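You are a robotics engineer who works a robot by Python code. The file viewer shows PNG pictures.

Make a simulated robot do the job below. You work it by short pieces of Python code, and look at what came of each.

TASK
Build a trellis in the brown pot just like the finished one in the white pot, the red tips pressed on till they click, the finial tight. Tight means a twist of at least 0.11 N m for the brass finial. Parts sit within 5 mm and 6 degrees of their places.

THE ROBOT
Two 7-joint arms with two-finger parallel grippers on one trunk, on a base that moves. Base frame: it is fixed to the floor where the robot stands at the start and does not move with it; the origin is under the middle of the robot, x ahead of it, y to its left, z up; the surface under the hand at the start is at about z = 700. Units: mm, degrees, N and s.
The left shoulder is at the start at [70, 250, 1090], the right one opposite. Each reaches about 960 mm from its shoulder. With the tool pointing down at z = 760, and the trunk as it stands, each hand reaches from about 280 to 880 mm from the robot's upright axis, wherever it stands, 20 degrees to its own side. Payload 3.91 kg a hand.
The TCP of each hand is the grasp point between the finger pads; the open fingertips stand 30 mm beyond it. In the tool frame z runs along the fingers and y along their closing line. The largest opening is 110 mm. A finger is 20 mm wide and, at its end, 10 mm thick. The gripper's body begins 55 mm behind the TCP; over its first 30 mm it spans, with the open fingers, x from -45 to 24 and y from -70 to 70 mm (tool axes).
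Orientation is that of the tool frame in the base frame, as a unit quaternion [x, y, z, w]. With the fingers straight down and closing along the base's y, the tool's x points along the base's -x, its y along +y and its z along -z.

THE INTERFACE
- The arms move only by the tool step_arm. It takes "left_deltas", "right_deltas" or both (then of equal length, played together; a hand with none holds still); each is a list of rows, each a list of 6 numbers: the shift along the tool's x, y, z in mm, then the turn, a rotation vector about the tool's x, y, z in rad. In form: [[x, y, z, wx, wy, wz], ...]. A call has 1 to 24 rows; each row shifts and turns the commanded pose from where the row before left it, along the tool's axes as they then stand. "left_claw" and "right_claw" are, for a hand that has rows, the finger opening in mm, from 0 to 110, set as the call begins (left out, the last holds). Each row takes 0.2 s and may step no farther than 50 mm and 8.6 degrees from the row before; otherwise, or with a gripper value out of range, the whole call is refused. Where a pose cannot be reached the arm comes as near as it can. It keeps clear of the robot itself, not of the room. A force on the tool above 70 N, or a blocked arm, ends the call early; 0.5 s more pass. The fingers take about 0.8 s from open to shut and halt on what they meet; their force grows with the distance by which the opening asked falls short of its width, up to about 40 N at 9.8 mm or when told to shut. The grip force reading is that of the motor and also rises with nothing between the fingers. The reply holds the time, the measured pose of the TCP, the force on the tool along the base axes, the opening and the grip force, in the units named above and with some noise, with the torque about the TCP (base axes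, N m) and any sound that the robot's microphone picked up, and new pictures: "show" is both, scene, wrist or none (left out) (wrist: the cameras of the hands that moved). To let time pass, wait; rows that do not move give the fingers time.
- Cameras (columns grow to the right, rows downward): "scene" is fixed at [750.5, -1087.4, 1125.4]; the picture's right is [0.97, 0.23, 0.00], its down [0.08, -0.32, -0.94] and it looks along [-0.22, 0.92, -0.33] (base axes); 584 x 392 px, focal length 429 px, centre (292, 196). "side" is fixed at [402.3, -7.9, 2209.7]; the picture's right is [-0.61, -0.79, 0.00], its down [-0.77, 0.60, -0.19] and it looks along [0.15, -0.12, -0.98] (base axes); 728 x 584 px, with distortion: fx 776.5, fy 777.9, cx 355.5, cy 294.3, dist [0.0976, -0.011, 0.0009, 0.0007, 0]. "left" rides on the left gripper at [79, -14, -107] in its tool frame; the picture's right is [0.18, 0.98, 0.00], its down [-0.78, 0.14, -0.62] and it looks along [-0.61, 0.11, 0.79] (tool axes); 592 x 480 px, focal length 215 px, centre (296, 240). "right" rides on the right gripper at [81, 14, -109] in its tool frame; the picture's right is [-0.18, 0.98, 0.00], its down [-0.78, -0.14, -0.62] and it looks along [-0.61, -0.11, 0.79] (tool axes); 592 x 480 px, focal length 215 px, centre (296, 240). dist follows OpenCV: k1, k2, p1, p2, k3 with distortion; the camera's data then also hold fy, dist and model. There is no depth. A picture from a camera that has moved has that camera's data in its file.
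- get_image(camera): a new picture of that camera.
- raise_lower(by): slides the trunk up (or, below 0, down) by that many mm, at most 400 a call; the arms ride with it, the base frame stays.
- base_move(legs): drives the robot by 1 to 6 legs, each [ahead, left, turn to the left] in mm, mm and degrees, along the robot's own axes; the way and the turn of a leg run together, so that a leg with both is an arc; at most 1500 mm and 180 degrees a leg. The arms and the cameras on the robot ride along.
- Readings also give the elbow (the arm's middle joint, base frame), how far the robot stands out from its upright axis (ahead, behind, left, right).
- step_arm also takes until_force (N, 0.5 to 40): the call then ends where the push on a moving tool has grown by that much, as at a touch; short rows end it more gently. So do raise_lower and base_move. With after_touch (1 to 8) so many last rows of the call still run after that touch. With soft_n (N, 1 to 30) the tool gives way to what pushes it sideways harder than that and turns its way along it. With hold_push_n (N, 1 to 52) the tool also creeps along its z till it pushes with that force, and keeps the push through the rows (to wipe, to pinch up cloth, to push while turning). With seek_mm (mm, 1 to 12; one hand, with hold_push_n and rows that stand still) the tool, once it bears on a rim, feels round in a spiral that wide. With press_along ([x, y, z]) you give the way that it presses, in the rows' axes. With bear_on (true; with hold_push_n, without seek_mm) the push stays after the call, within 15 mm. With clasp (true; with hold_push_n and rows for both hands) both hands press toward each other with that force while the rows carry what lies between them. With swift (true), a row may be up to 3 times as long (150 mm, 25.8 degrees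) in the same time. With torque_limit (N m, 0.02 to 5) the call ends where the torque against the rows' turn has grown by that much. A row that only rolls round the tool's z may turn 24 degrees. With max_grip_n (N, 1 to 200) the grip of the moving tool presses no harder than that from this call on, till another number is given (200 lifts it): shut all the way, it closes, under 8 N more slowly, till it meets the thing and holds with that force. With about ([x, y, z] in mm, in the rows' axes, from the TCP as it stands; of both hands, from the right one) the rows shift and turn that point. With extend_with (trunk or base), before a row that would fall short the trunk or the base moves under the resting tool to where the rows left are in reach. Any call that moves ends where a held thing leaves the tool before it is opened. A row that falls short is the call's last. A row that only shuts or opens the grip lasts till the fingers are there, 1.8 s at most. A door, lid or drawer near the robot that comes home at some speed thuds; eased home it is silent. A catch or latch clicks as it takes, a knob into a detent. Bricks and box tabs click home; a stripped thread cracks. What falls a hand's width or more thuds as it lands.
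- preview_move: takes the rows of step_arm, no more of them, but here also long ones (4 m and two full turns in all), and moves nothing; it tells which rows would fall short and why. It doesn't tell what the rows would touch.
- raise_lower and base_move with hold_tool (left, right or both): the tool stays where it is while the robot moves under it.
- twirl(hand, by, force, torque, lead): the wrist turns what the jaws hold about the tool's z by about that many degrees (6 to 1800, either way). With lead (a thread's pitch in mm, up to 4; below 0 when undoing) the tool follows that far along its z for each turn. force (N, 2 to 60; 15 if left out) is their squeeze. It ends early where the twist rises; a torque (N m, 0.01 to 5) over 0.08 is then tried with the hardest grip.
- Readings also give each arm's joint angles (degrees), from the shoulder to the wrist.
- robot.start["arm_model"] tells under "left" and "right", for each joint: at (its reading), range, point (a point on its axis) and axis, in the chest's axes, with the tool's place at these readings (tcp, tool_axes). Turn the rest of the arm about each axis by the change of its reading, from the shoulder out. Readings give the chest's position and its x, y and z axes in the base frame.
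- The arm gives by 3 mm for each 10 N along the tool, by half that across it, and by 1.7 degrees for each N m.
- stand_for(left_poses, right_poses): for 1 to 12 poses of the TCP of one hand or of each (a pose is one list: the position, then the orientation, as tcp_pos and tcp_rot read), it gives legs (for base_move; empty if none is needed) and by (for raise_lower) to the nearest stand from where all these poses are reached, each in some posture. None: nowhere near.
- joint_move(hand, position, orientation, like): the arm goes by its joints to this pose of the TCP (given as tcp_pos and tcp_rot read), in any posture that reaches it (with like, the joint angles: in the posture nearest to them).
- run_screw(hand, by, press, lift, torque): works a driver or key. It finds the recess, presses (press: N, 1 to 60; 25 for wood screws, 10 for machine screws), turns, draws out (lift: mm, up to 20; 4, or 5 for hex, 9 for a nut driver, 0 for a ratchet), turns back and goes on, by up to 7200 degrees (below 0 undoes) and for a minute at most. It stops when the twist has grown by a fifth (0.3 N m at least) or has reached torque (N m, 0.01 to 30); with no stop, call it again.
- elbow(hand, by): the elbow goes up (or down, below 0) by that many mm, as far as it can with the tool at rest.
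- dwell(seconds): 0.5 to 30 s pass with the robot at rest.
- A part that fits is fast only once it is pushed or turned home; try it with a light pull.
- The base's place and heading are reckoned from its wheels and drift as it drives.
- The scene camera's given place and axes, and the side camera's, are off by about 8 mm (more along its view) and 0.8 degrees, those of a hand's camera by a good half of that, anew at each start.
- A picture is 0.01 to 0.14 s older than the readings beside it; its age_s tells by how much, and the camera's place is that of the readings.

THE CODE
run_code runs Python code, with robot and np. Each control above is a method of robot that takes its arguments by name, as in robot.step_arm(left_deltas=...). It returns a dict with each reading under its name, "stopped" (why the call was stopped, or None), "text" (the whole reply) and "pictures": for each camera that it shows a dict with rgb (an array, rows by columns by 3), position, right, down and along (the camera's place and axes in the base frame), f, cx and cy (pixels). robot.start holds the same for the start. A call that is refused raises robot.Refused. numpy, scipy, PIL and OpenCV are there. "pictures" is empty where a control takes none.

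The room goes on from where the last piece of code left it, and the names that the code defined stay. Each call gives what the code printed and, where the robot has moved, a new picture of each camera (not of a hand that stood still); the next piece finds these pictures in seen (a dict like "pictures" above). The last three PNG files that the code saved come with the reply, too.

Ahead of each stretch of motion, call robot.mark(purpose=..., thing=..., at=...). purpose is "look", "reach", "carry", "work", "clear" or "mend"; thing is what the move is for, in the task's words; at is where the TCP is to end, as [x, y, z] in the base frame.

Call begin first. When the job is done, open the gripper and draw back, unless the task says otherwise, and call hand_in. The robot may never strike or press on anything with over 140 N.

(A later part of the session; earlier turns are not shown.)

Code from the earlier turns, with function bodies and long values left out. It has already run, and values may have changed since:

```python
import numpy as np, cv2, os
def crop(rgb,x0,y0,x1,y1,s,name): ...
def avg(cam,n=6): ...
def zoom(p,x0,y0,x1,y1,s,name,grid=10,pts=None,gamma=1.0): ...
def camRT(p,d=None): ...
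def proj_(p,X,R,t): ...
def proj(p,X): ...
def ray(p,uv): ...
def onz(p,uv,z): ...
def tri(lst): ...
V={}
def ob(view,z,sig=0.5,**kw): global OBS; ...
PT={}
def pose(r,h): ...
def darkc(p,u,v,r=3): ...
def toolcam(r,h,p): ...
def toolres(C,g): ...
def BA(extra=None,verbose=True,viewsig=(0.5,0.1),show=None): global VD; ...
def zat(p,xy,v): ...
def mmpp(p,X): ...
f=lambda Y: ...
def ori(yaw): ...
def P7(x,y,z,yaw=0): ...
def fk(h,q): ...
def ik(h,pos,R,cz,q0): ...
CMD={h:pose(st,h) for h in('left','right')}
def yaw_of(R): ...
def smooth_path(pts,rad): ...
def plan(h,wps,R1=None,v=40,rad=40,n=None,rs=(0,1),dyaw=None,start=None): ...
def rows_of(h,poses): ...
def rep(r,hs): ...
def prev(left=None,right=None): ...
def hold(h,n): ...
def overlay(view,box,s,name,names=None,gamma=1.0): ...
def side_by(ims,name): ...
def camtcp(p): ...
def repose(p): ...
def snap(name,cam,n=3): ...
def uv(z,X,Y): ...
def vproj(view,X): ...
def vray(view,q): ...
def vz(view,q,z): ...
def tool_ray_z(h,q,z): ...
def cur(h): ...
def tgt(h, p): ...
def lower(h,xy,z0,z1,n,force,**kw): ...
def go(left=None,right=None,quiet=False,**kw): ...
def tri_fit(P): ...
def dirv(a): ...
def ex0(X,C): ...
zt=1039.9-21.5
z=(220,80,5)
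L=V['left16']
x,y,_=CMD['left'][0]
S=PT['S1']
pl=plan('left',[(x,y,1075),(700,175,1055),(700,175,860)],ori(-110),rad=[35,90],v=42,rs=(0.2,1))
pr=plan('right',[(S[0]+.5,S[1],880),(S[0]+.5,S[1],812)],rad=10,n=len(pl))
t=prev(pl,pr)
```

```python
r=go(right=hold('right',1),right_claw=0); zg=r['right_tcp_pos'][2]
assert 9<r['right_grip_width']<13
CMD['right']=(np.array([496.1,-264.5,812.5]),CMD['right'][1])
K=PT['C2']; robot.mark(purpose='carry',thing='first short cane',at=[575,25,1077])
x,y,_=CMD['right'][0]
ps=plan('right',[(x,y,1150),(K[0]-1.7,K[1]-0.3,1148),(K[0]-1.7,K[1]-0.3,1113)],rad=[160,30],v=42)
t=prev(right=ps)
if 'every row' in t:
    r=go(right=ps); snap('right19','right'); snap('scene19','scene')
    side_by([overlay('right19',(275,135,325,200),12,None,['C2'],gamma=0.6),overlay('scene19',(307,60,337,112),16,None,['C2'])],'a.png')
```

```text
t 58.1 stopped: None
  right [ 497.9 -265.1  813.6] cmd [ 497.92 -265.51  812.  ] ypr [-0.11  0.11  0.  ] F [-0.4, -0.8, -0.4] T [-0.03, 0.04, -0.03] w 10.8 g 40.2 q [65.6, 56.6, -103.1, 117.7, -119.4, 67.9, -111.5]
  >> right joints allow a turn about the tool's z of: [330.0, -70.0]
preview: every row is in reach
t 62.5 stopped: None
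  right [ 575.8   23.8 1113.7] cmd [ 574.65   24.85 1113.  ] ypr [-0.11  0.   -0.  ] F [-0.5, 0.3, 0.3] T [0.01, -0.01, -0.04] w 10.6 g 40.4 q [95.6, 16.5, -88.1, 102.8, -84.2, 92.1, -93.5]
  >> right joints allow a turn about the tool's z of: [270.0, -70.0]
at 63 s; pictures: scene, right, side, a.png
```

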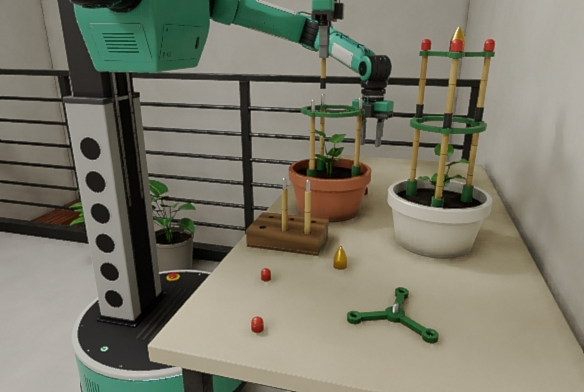

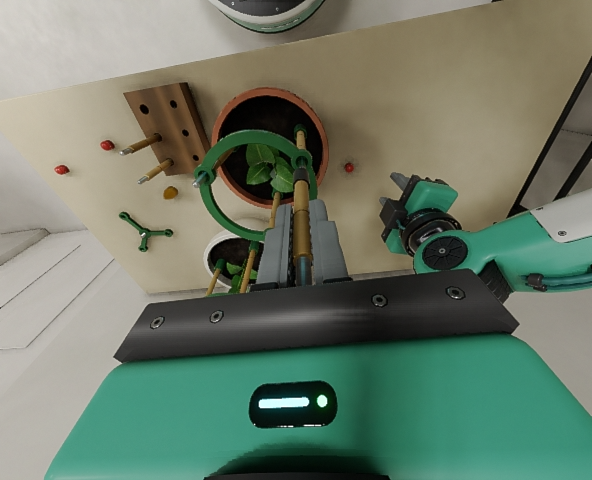

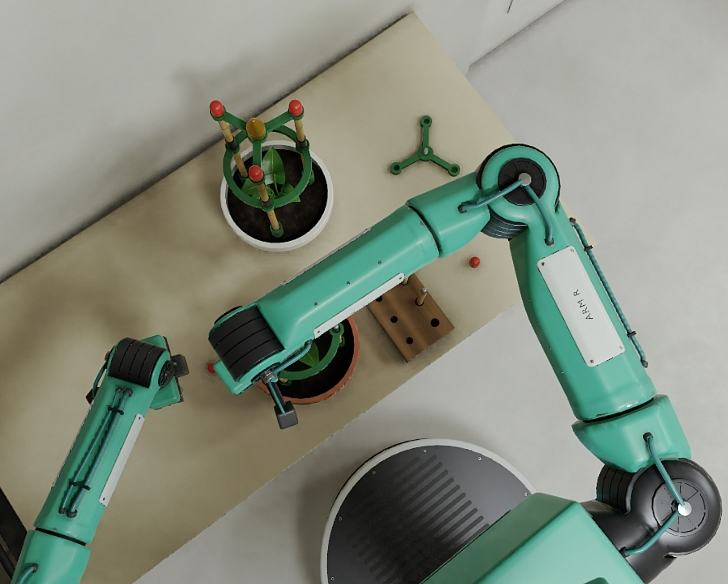

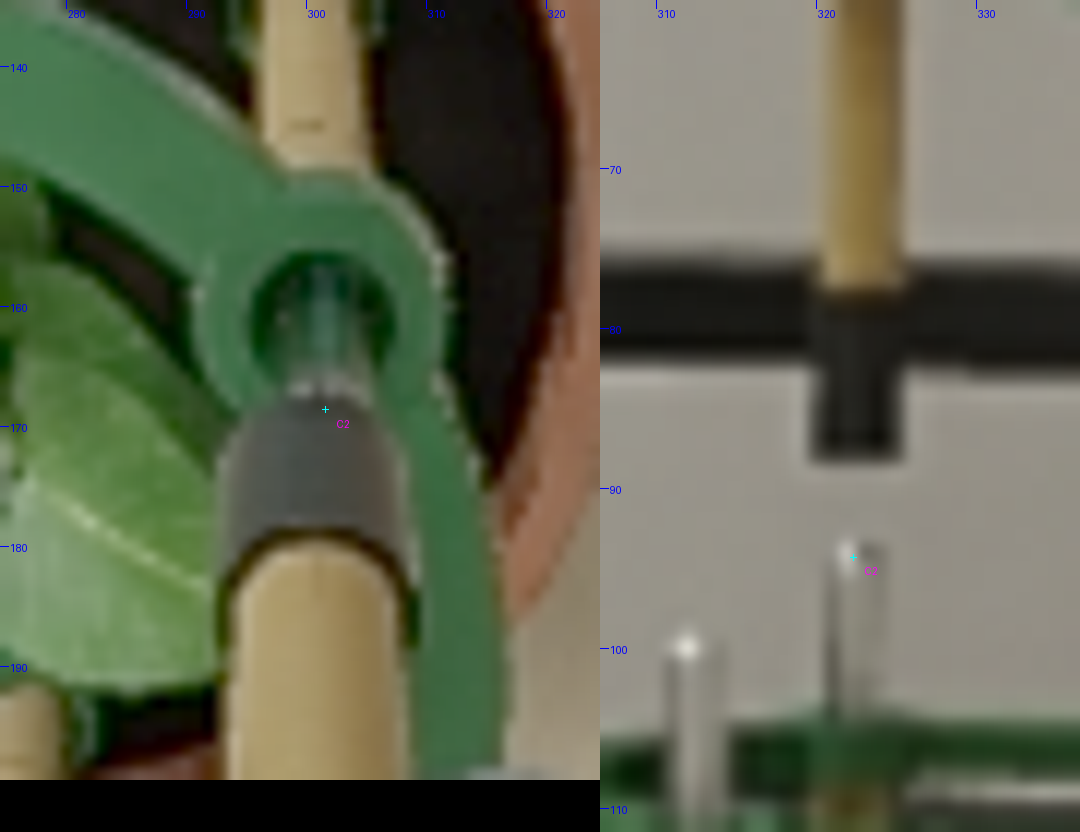

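```python
c=CMD['right'][0]
r=lower('right',c[:2]+[0.2,0.8],1109,1070,10,10)
snap('right20','right'); snap('scene20','scene')
side_by([zoom(V['right20'],260,130,340,260,6,None,10,gamma=0.7),zoom(V['scene20'],295,40,375,130,9,None,10)],'a.png')
```

```text
t 65.0 stopped: None
  right [ 574.3   24.3 1073.9] cmd [ 574.85   25.65 1070.  ] ypr [-0.11  0.   -0.  ] F [0.9, 0.2, 8.4] T [-0.03, 0.04, -0.02] w 10.6 g 40.1 q [92.4, 16.4, -90.6, 103.2, -88.1, 89.4, -93.2]
  >> right joints allow a turn about the tool's z of: [260.0, -70.0]
at 65 s; pictures: scene, right, side, a.png
```

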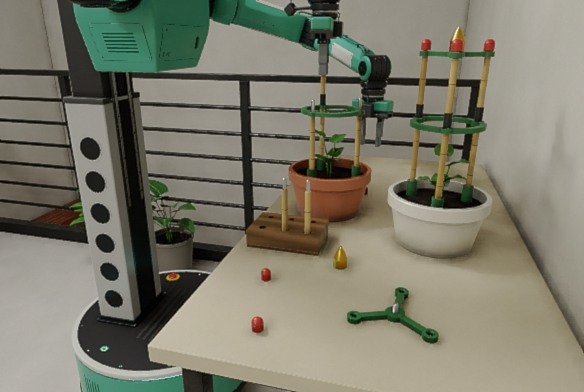

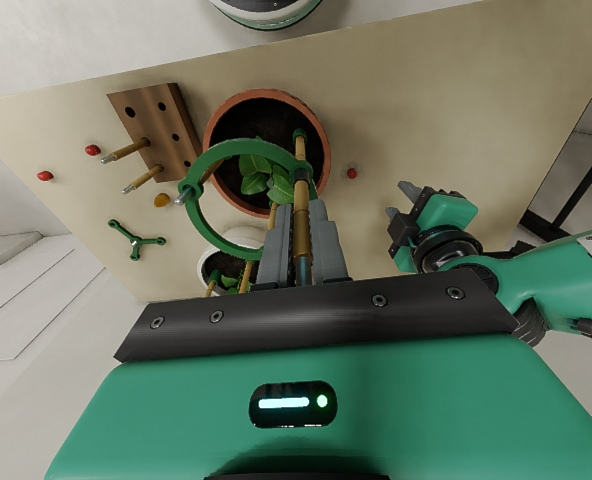

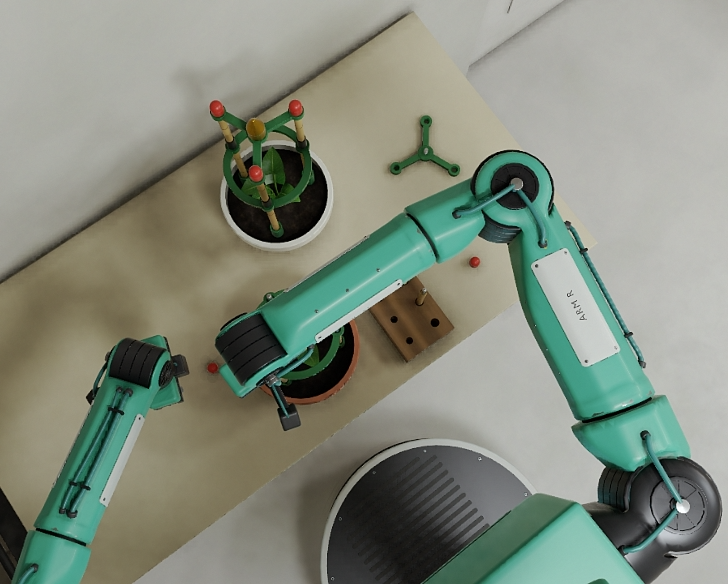

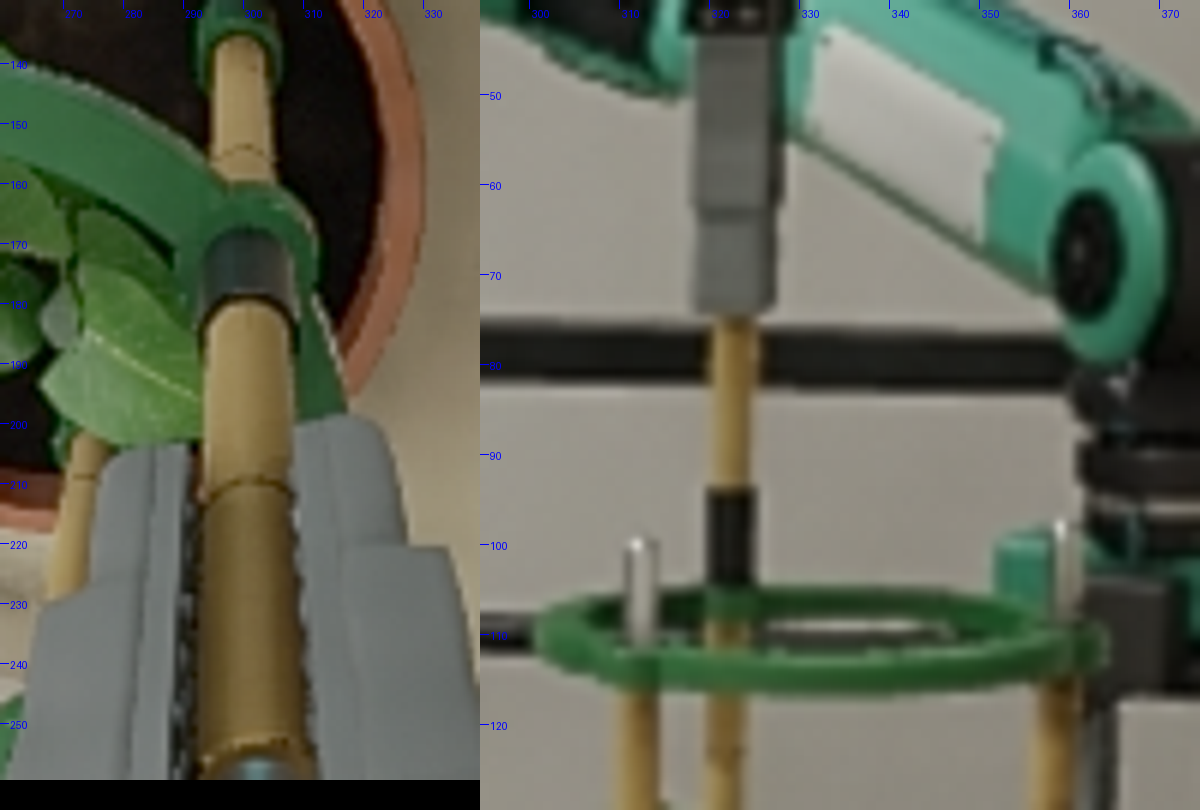

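```python
robot.mark(purpose='clear',thing='first short cane',at=[575,25,1160])
r=go(right=hold('right',1),right_claw=40)
robot.mark(purpose='reach',thing='second short cane',at=[597,-269,813])
x,y,_=CMD['right'][0]; S=PT['S3']
ps=plan('right',[(x,y,1195),(S[0],S[1],1110),(S[0],S[1],812)],rad=[35,140],v=44)
t=prev(right=ps)
if 'every row' in t:
    r=go(right=ps); snap('right21','right'); snap('scene21','scene')
    side_by([overlay('right21',(220,130,400,310),4,None,['S3']),overlay('scene21',(270,30,380,240),4,None,['C1','C2','C3'])],'a.png')
```

```text
t 66.0 stopped: None
  right [ 574.8   24.  1073.3] cmd [ 574.85   25.65 1070.  ] ypr [-0.11  0.11 -0.11] F [0.1, 0.8, -0.5] T [0.0, -0.03, 0.01] w 39.7 g 0.1 q [92.4, 16.4, -90.6, 103.2, -87.9, 89.5, -93.2]
  >> right joints allow a turn about the tool's z of: [260.0, -70.0]
preview: every row is in reach
t 70.6 stopped: None
  right [ 598.  -269.7  813.7] cmd [ 597.1  -268.75  812.  ] ypr [-0.11  0.11  0.  ] F [0.0, 0.3, 0.6] T [0.0, -0.04, 0.0] w 39.7 g 0.0 q [68.8, 49.9, -99.5, 101.8, -109.9, 68.1, -123.1]
  >> right joints allow a turn about the tool's z of: [340.0, -50.0]
at 71 s; pictures: scene, right, side, a.png
```

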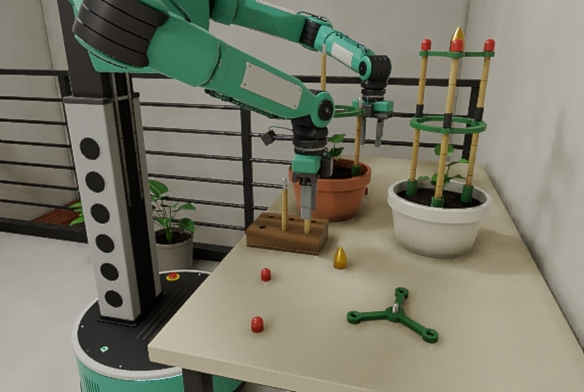

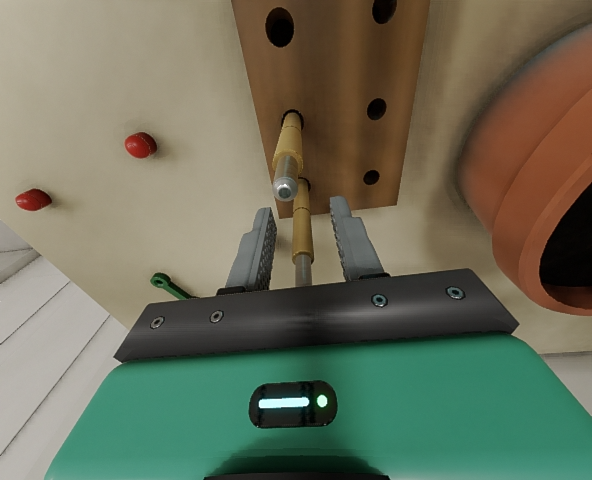

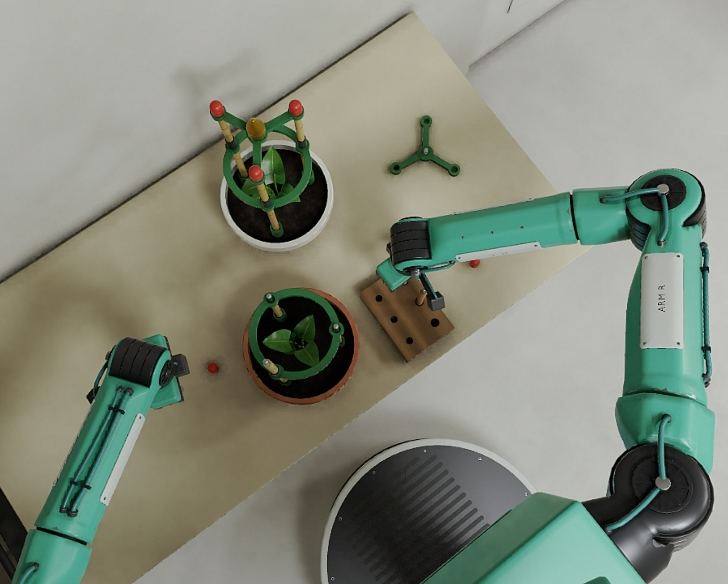

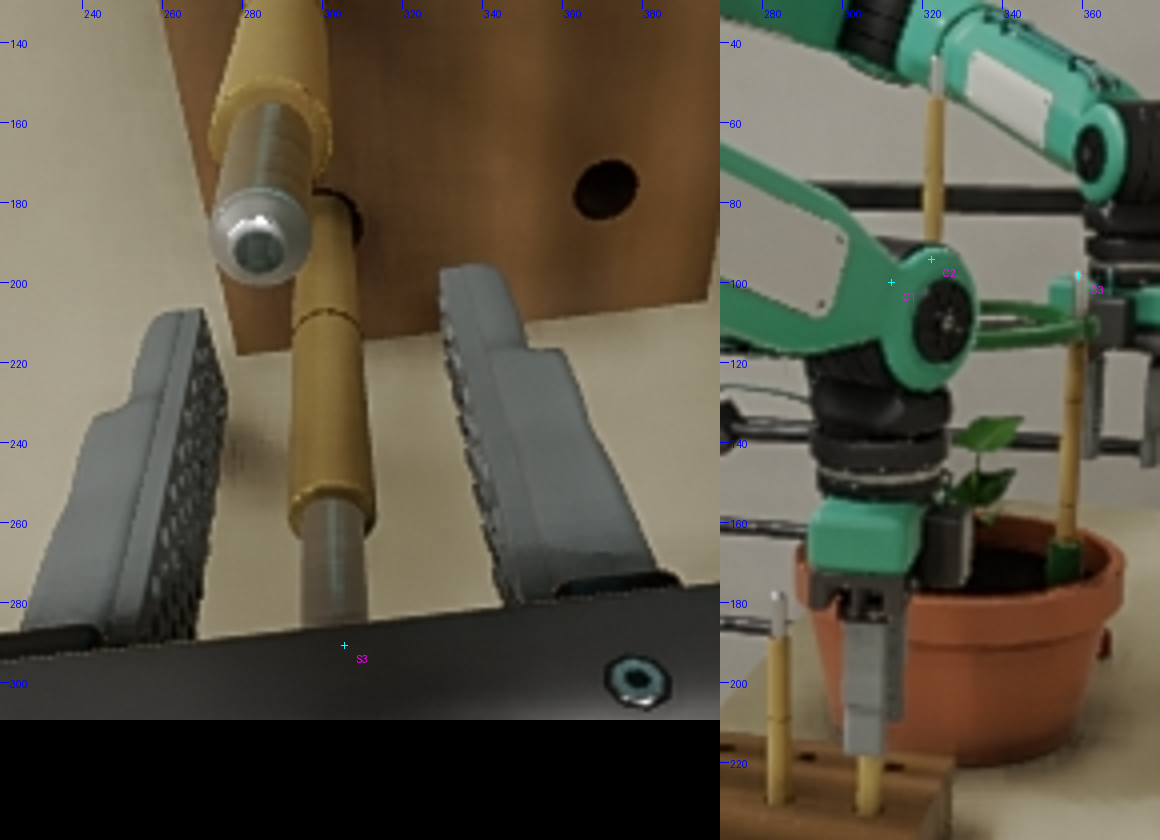

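```python
r=go(right=hold('right',1),right_claw=0); zg=r['right_tcp_pos'][2]
assert 9<r['right_grip_width']<13
K=PT['C3']; robot.mark(purpose='carry',thing='second short cane',at=[675,-37,1074])
x,y,_=CMD['right'][0]
ps=plan('right',[(x,y,1150),(K[0]-0.3,K[1],1148),(K[0]-0.3,K[1],1111)],rad=[150,30],v=42)
t=prev(right=ps)
if 'every row' in t:
    r=go(right=ps); snap('right22','right'); snap('scene22','scene')
    side_by([overlay('right22',(275,135,325,200),12,None,['C3'],gamma=0.6),overlay('scene22',(344,64,374,116),16,None,['C3'])],'a.png')
```

```text
t 71.4 stopped: None
  right [ 598.4 -269.2  812.8] cmd [ 597.1  -268.75  812.  ] ypr [-0.11  0.23  0.  ] F [-0.1, 0.1, 0.5] T [-0.04, -0.03, -0.01] w 10.8 g 39.5 q [68.8, 49.9, -99.4, 101.6, -109.8, 68.1, -123.3]
  >> right joints allow a turn about the tool's z of: [340.0, -50.0]
preview: every row is in reach
t 75.0 stopped: None
  right [ 677.8  -36.5 1112.4] cmd [ 674.89  -37.15 1111.  ] ypr [-0.11  0.11  0.  ] F [-0.2, 0.0, -1.2] T [-0.01, -0.01, 0.01] w 10.7 g 40.0 q [93.7, 20.7, -87.0, 89.1, -86.7, 94.2, -111.4]
  >> right joints allow a turn about the tool's z of: [280.0, -60.0]
at 75 s; pictures: scene, right, side, a.png
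```

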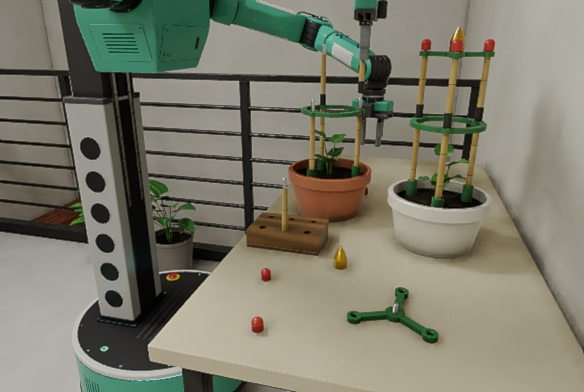

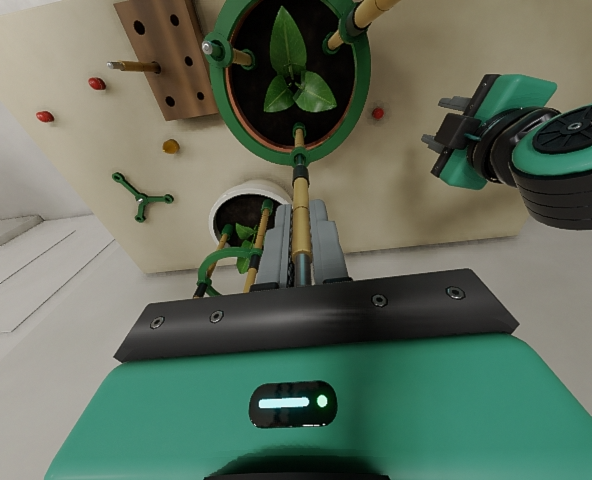

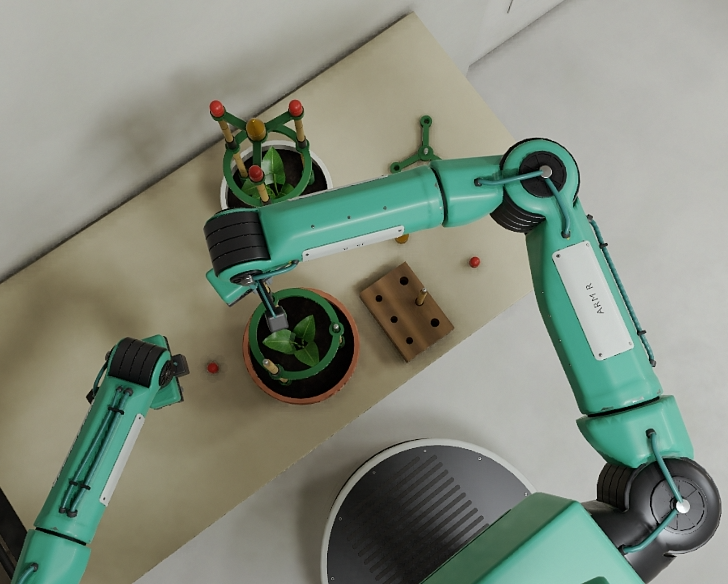

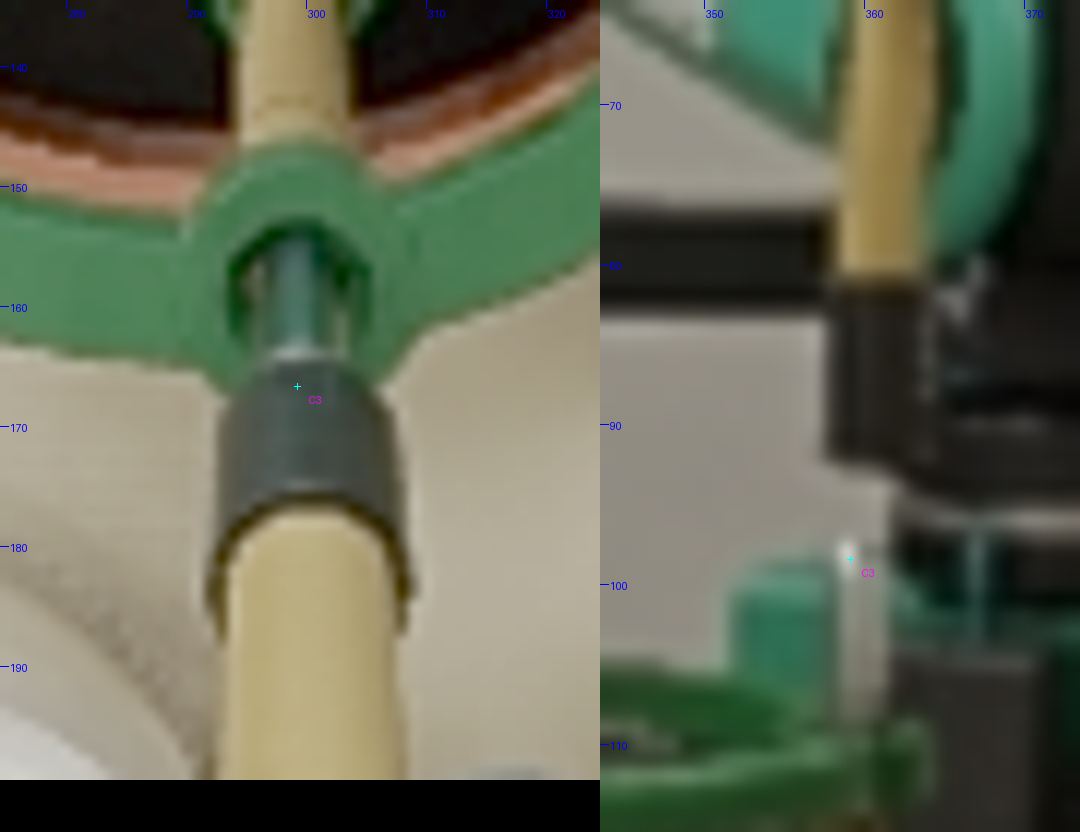

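```python
c=CMD['right'][0]
r=lower('right',c[:2]+[0.2,-0.2],1107,1069,10,10)
snap('right23','right'); snap('scene23','scene')
side_by([zoom(V['right23'],260,130,340,260,6,None,10,gamma=0.7),zoom(V['scene23'],295,40,375,130,9,None,10)],'a.png')
```

```text
t 77.5 stopped: None
  right [ 676.6  -36.9 1073.8] cmd [ 675.09  -37.35 1069.  ] ypr [-0.11  0.11  0.  ] F [0.3, 0.8, 6.5] T [0.01, 0.06, 0.0] w 10.7 g 39.1 q [90.3, 21.0, -89.1, 90.1, -89.9, 90.9, -110.9]
  >> right joints allow a turn about the tool's z of: [280.0, -60.0]
at 78 s; pictures: scene, right, side, a.png
```

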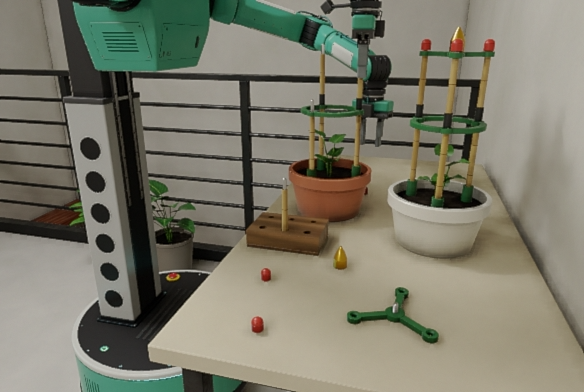

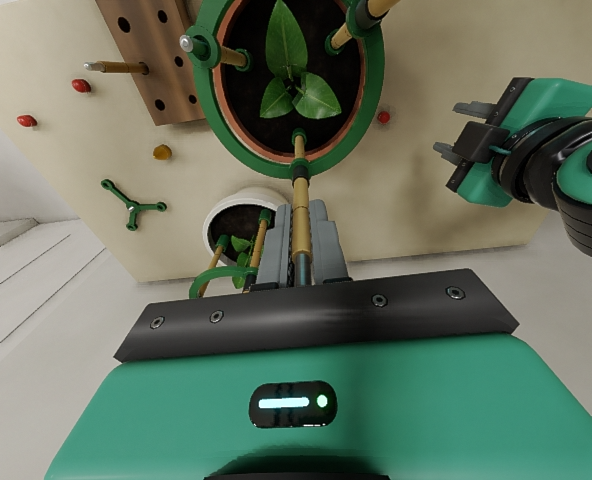

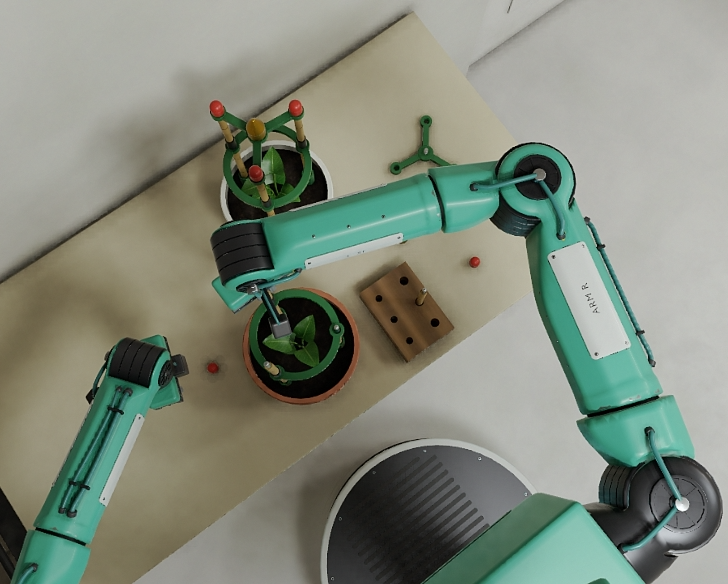

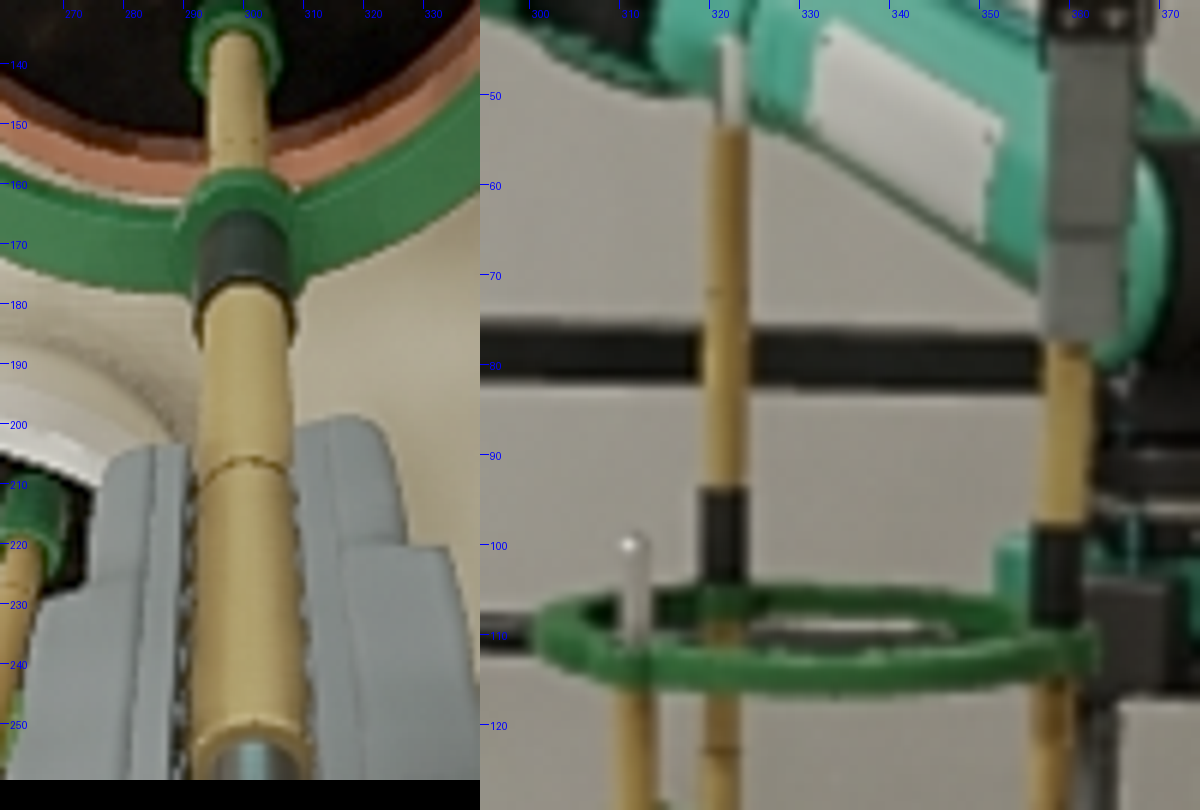

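```python
robot.mark(purpose='clear',thing='second short cane',at=[675,-37,1160])
r=go(right=hold('right',1),right_claw=40)
robot.mark(purpose='reach',thing='third short cane',at=[547,-267,813])
x,y,_=CMD['right'][0]; S=PT['S2']
ps=plan('right',[(x,y,1195),(S[0]-0.5,S[1],1110),(S[0]-0.5,S[1],812)],rad=[35,140],v=44)
t=prev(right=ps)
if 'every row' in t:
    r=go(right=ps); snap('right24','right'); snap('scene24','scene'); snap('side24','side')
    side_by([overlay('right24',(220,130,400,310),4,None,['S2']),overlay('side24',(240,260,365,400),6,None,['C1','C2','C3'])],'a.png')
```

```text
t 79.1 stopped: None
  right [ 676.7  -37.3 1073.8] cmd [ 675.09  -37.35 1069.  ] ypr [-0.11  0.34  0.  ] F [-0.7, 0.3, 0.3] T [-0.01, -0.01, 0.04] w 40.0 g 0.0 q [90.3, 21.0, -89.0, 90.0, -89.7, 91.1, -111.0]
  >> right joints allow a turn about the tool's z of: [280.0, -60.0]
preview: every row is in reach
t 83.0 stopped: None
  right [ 546.9 -269.7  809.8] cmd [ 546.7  -267.37  812.  ] ypr [-0.11  0.11  0.  ] F [-0.2, -0.4, -0.6] T [-0.01, -0.01, -0.02] w 40.0 g 0.1 q [65.6, 53.4, -99.6, 109.5, -115.1, 68.2, -117.9]
  >> right joints allow a turn about the tool's z of: [330.0, -60.0]
at 83 s; pictures: scene, right, side, a.png
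```

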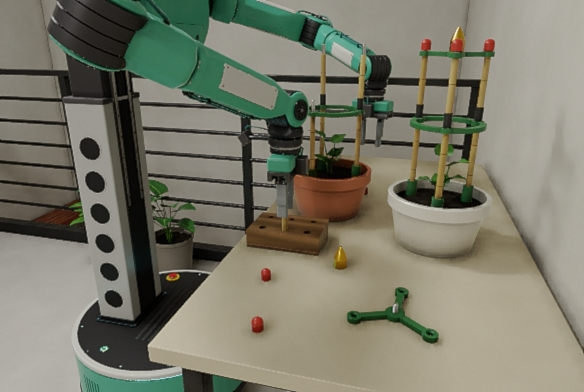

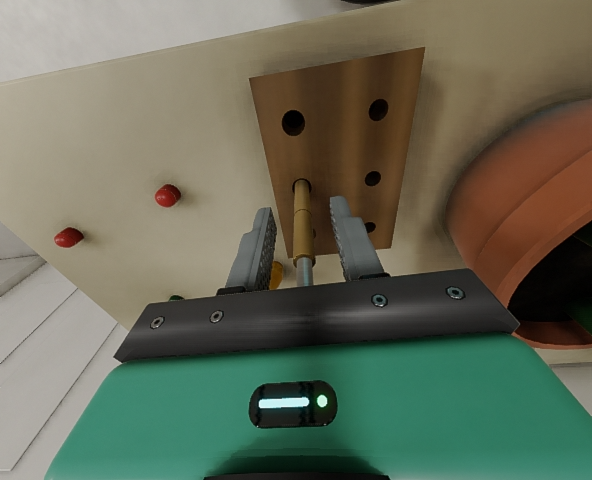

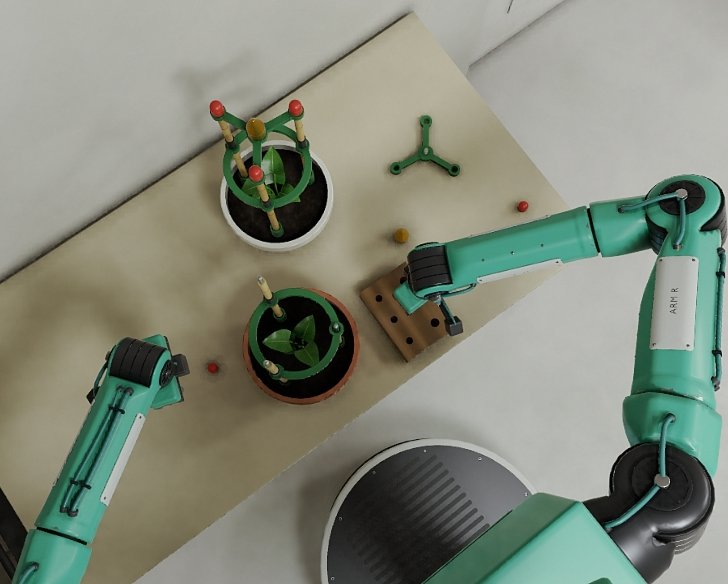

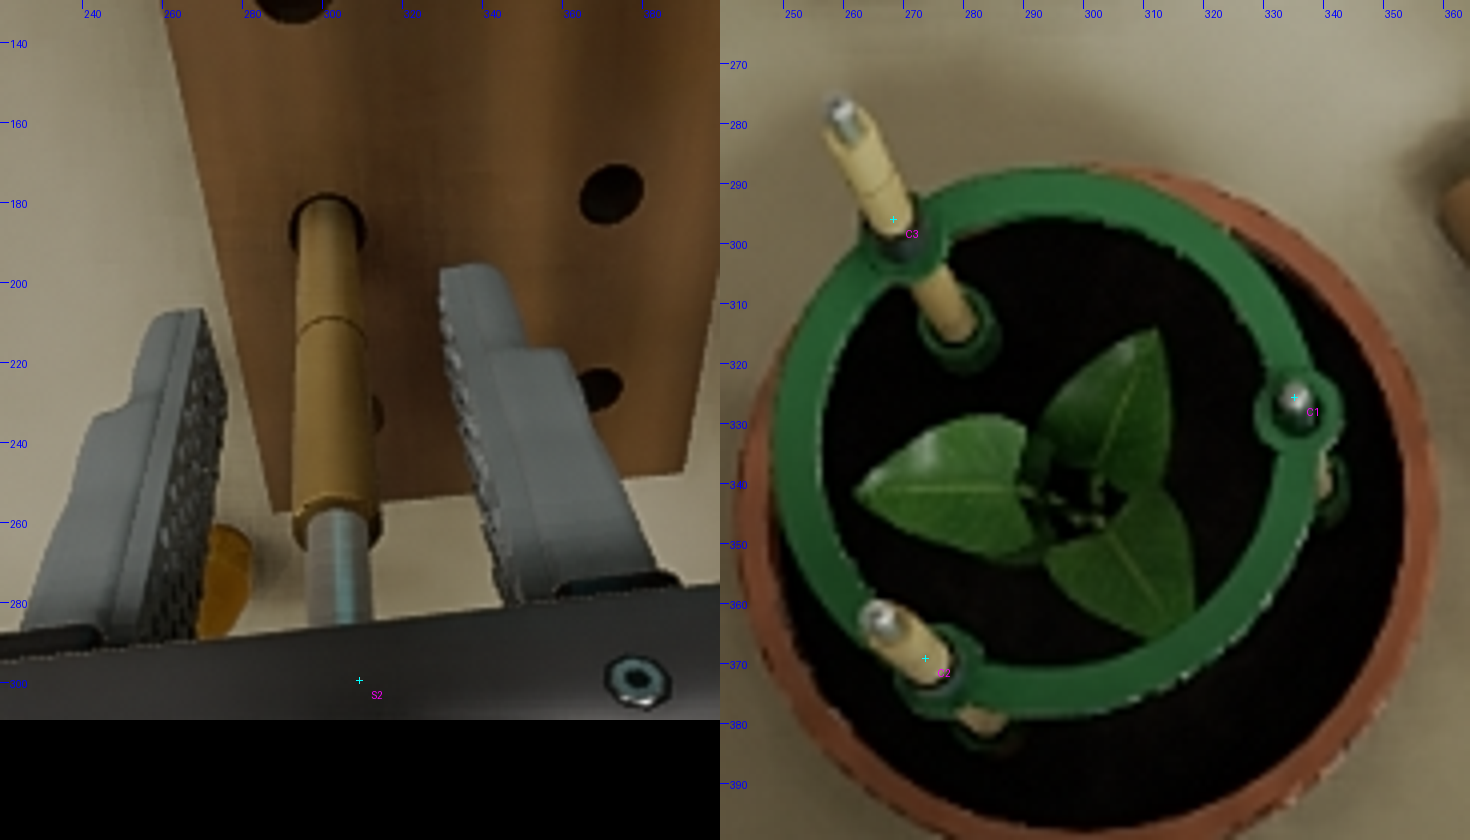

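```python
r=go(right=hold('right',1),right_claw=0); zg=r['right_tcp_pos'][2]
assert 9<r['right_grip_width']<13
K=PT['C1']; robot.mark(purpose='carry',thing='third short cane',at=[572,-93,1074])
x,y,_=CMD['right'][0]
ps=plan('right',[(x,y,1152),(K[0]-0.8,K[1],1150),(K[0]-0.8,K[1],1111)],rad=[110,30],v=42)
t=prev(right=ps)
if 'every row' in t:
    r=go(right=ps); snap('right25','right'); snap('scene25','scene')
    side_by([overlay('right25',(275,135,325,200),12,None,['C1'],gamma=0.6),overlay('scene25',(297,64,327,116),16,None,['C1'])],'a.png')
```

```text
t 83.7 stopped: None
  right [ 548.3 -269.   811. ] cmd [ 546.7  -267.37  812.  ] ypr [-0.11  0.11  0.  ] F [-1.0, 0.3, -0.4] T [0.03, 0.02, 0.01] w 11.1 g 40.1 q [65.6, 53.6, -99.6, 109.5, -115.0, 68.1, -118.0]
  >> right joints allow a turn about the tool's z of: [330.0, -60.0]
preview: every row is in reach
t 87.2 stopped: None
  right [ 572.8  -91.9 1110.6] cmd [ 571.38  -92.67 1111.  ] ypr [-0.11  0.11  0.  ] F [0.0, -0.2, 0.0] T [0.04, -0.01, -0.01] w 11.1 g 40.3 q [92.9, 33.2, -86.1, 113.1, -85.6, 94.0, -99.9]
  >> right joints allow a turn about the tool's z of: [270.0, -70.0]
at 87 s; pictures: scene, right, side, a.png
```

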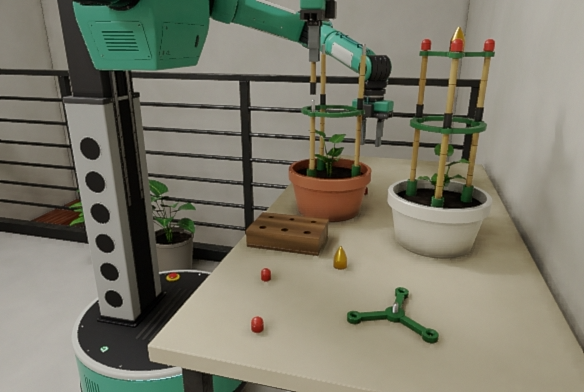

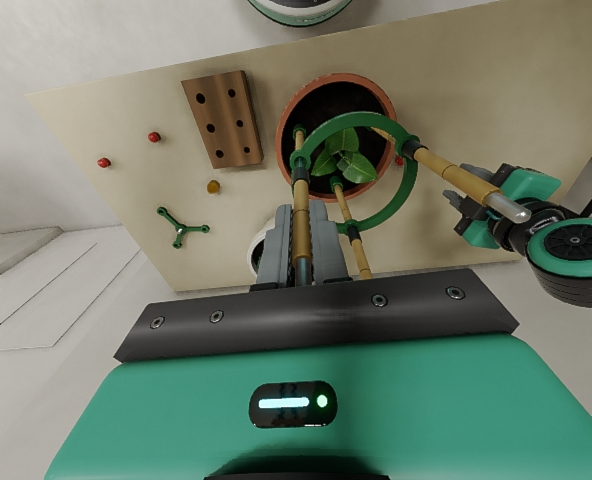

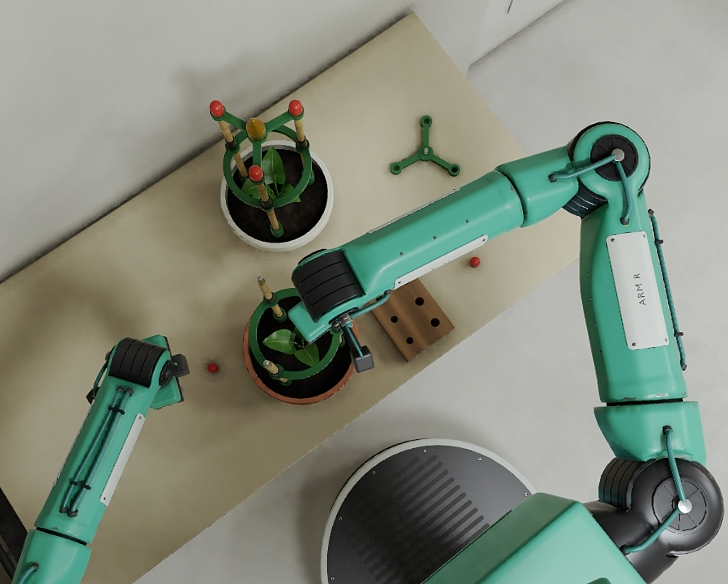

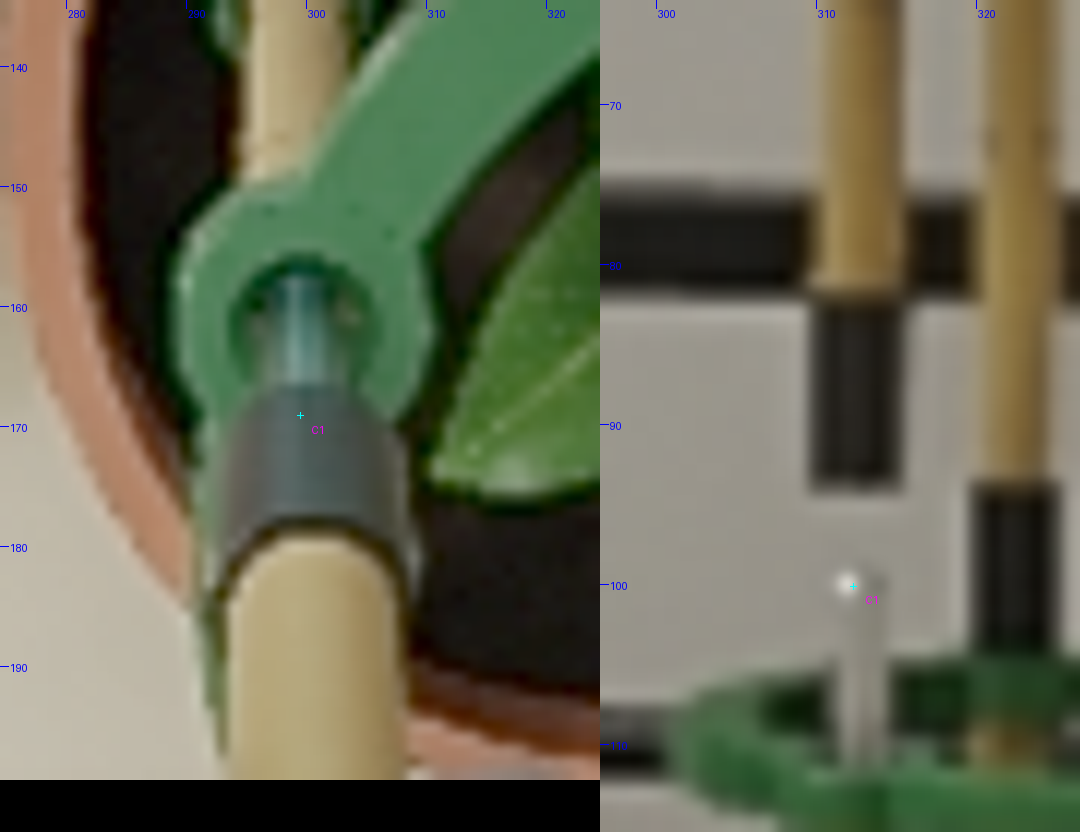

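```python
c=CMD['right'][0]
r=lower('right',c[:2]+[1.3,-0.3],1107,1068,10,10)
snap('right26','right'); snap('scene26','scene')
side_by([zoom(V['right26'],260,130,340,260,6,None,10,gamma=0.7),zoom(V['scene26'],295,35,375,130,9,None,10)],'a.png')
cP,aP,rP=tri_fit([PT[n] for n in('PA','PB','PC')]); print(cP,aP,rP,PT['PC'],PT['PS'])
```

```text
t 89.5 stopped: None
  right [ 573.9  -95.  1069.9] cmd [ 572.68  -92.97 1068.  ] ypr [ 0.  0. -0.] F [0.2, -0.5, 6.0] T [-0.04, 0.0, 0.01] w 11.1 g 40.0 q [89.9, 33.6, -88.9, 113.4, -89.9, 90.9, -100.2]
  >> right joints allow a turn about the tool's z of: [270.0, -70.0]
[ 782.41 -473.03  707.86] -39.472658641997214 68.10769239885286 [ 718.52 -497.17  707.91] [ 783.04 -472.9   723.59]
at 90 s; pictures: scene, right, side, a.png
```

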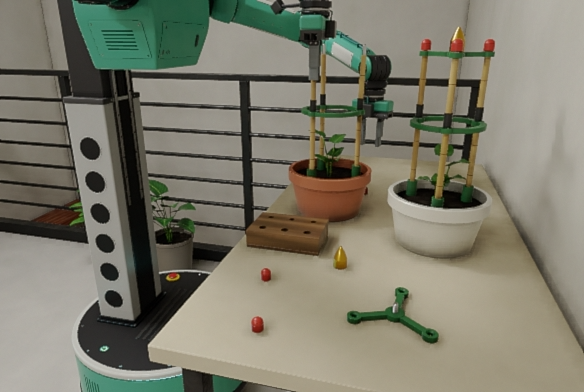

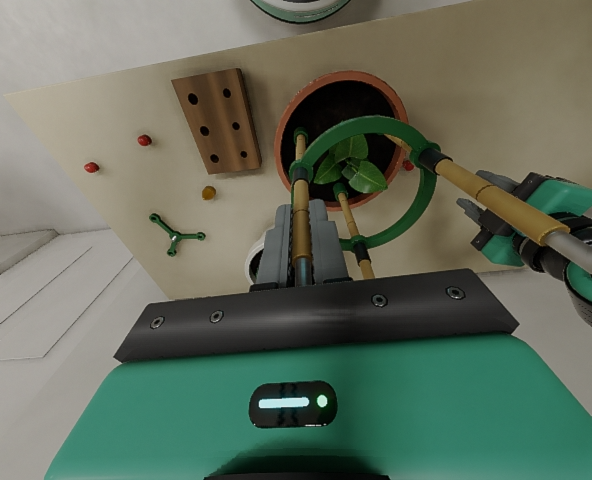

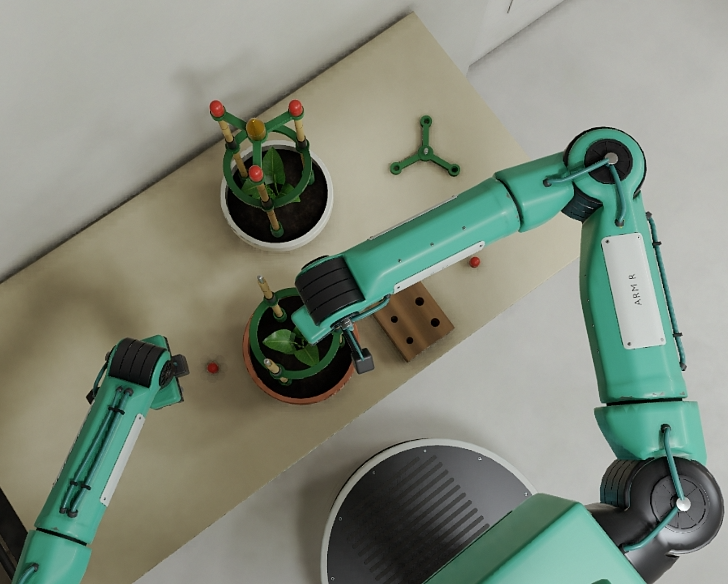

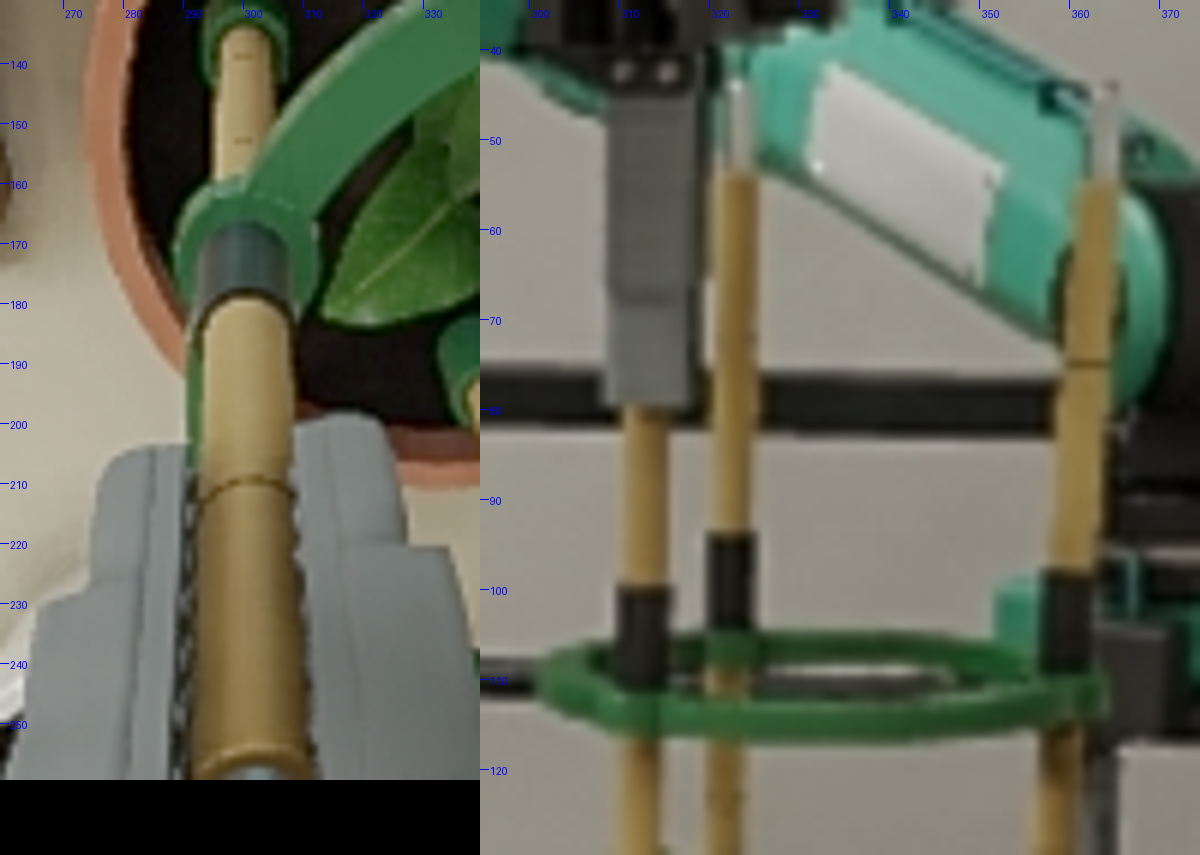

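```python
robot.mark(purpose='clear',thing='third short cane',at=[573,-93,1160])
r=go(right=hold('right',1),right_claw=36)
aB=aP+120; gP=cP+32*dirv(aB); print(gP,aB-180)
robot.mark(purpose='reach',thing='green spider',at=[float(gP[0]),float(gP[1]),730])
x,y,_=CMD['right'][0]
ps=plan('right',[(x,y,1195),(660,-370,1090),(gP[0],gP[1],870),(gP[0],gP[1],762)],ori(aB-180),rad=[35,140,70],v=46,rs=(0.14,0.92))
print(len(ps)); t=prev(right=ps)
if 'every row' in t:
    r=go(right=ps); snap('right27','right'); snap('scene27','scene'); snap('side27','side')
    overlay('right27',(170,120,450,300),5,'a.png',['PA','PB','PC','PS'],gamma=0.8)
    overlay('side27',(240,260,365,400),8,'b.png',['C1','C2','C3'])
    overlay('scene27',(295,35,375,130),10,'c.png',['C1','C2','C3'])
```

```text
t 90.5 stopped: None
  right [ 575.6  -95.7 1070. ] cmd [ 572.68  -92.97 1068.  ] ypr [ 0.    0.11 -0.  ] F [0.3, -0.7, -0.3] T [0.03, 0.02, -0.04] w 35.8 g 0.1 q [89.8, 33.6, -88.9, 113.3, -89.8, 90.9, -100.3]
  >> right joints allow a turn about the tool's z of: [270.0, -70.0]
[ 787.67 -441.47  707.86] -99.47265864199721
19
preview: every row is in reach
t 95.5 stopped: None
  right [ 789.5 -441.   762.1] cmd [ 787.67 -441.47  762.  ] ypr [-99.66  -0.16  -0.01] F [-0.2, 1.5, -0.3] T [-0.03, 0.0, 0.01] w 35.8 g 0.1 q [64.9, 34.0, -90.1, 40.0, -92.8, 64.6, -73.7]
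  >> right joints allow a turn about the tool's z of: [240.0, -90.0]
at 96 s; pictures: scene, right, side, a.png, b.png, c.png
```

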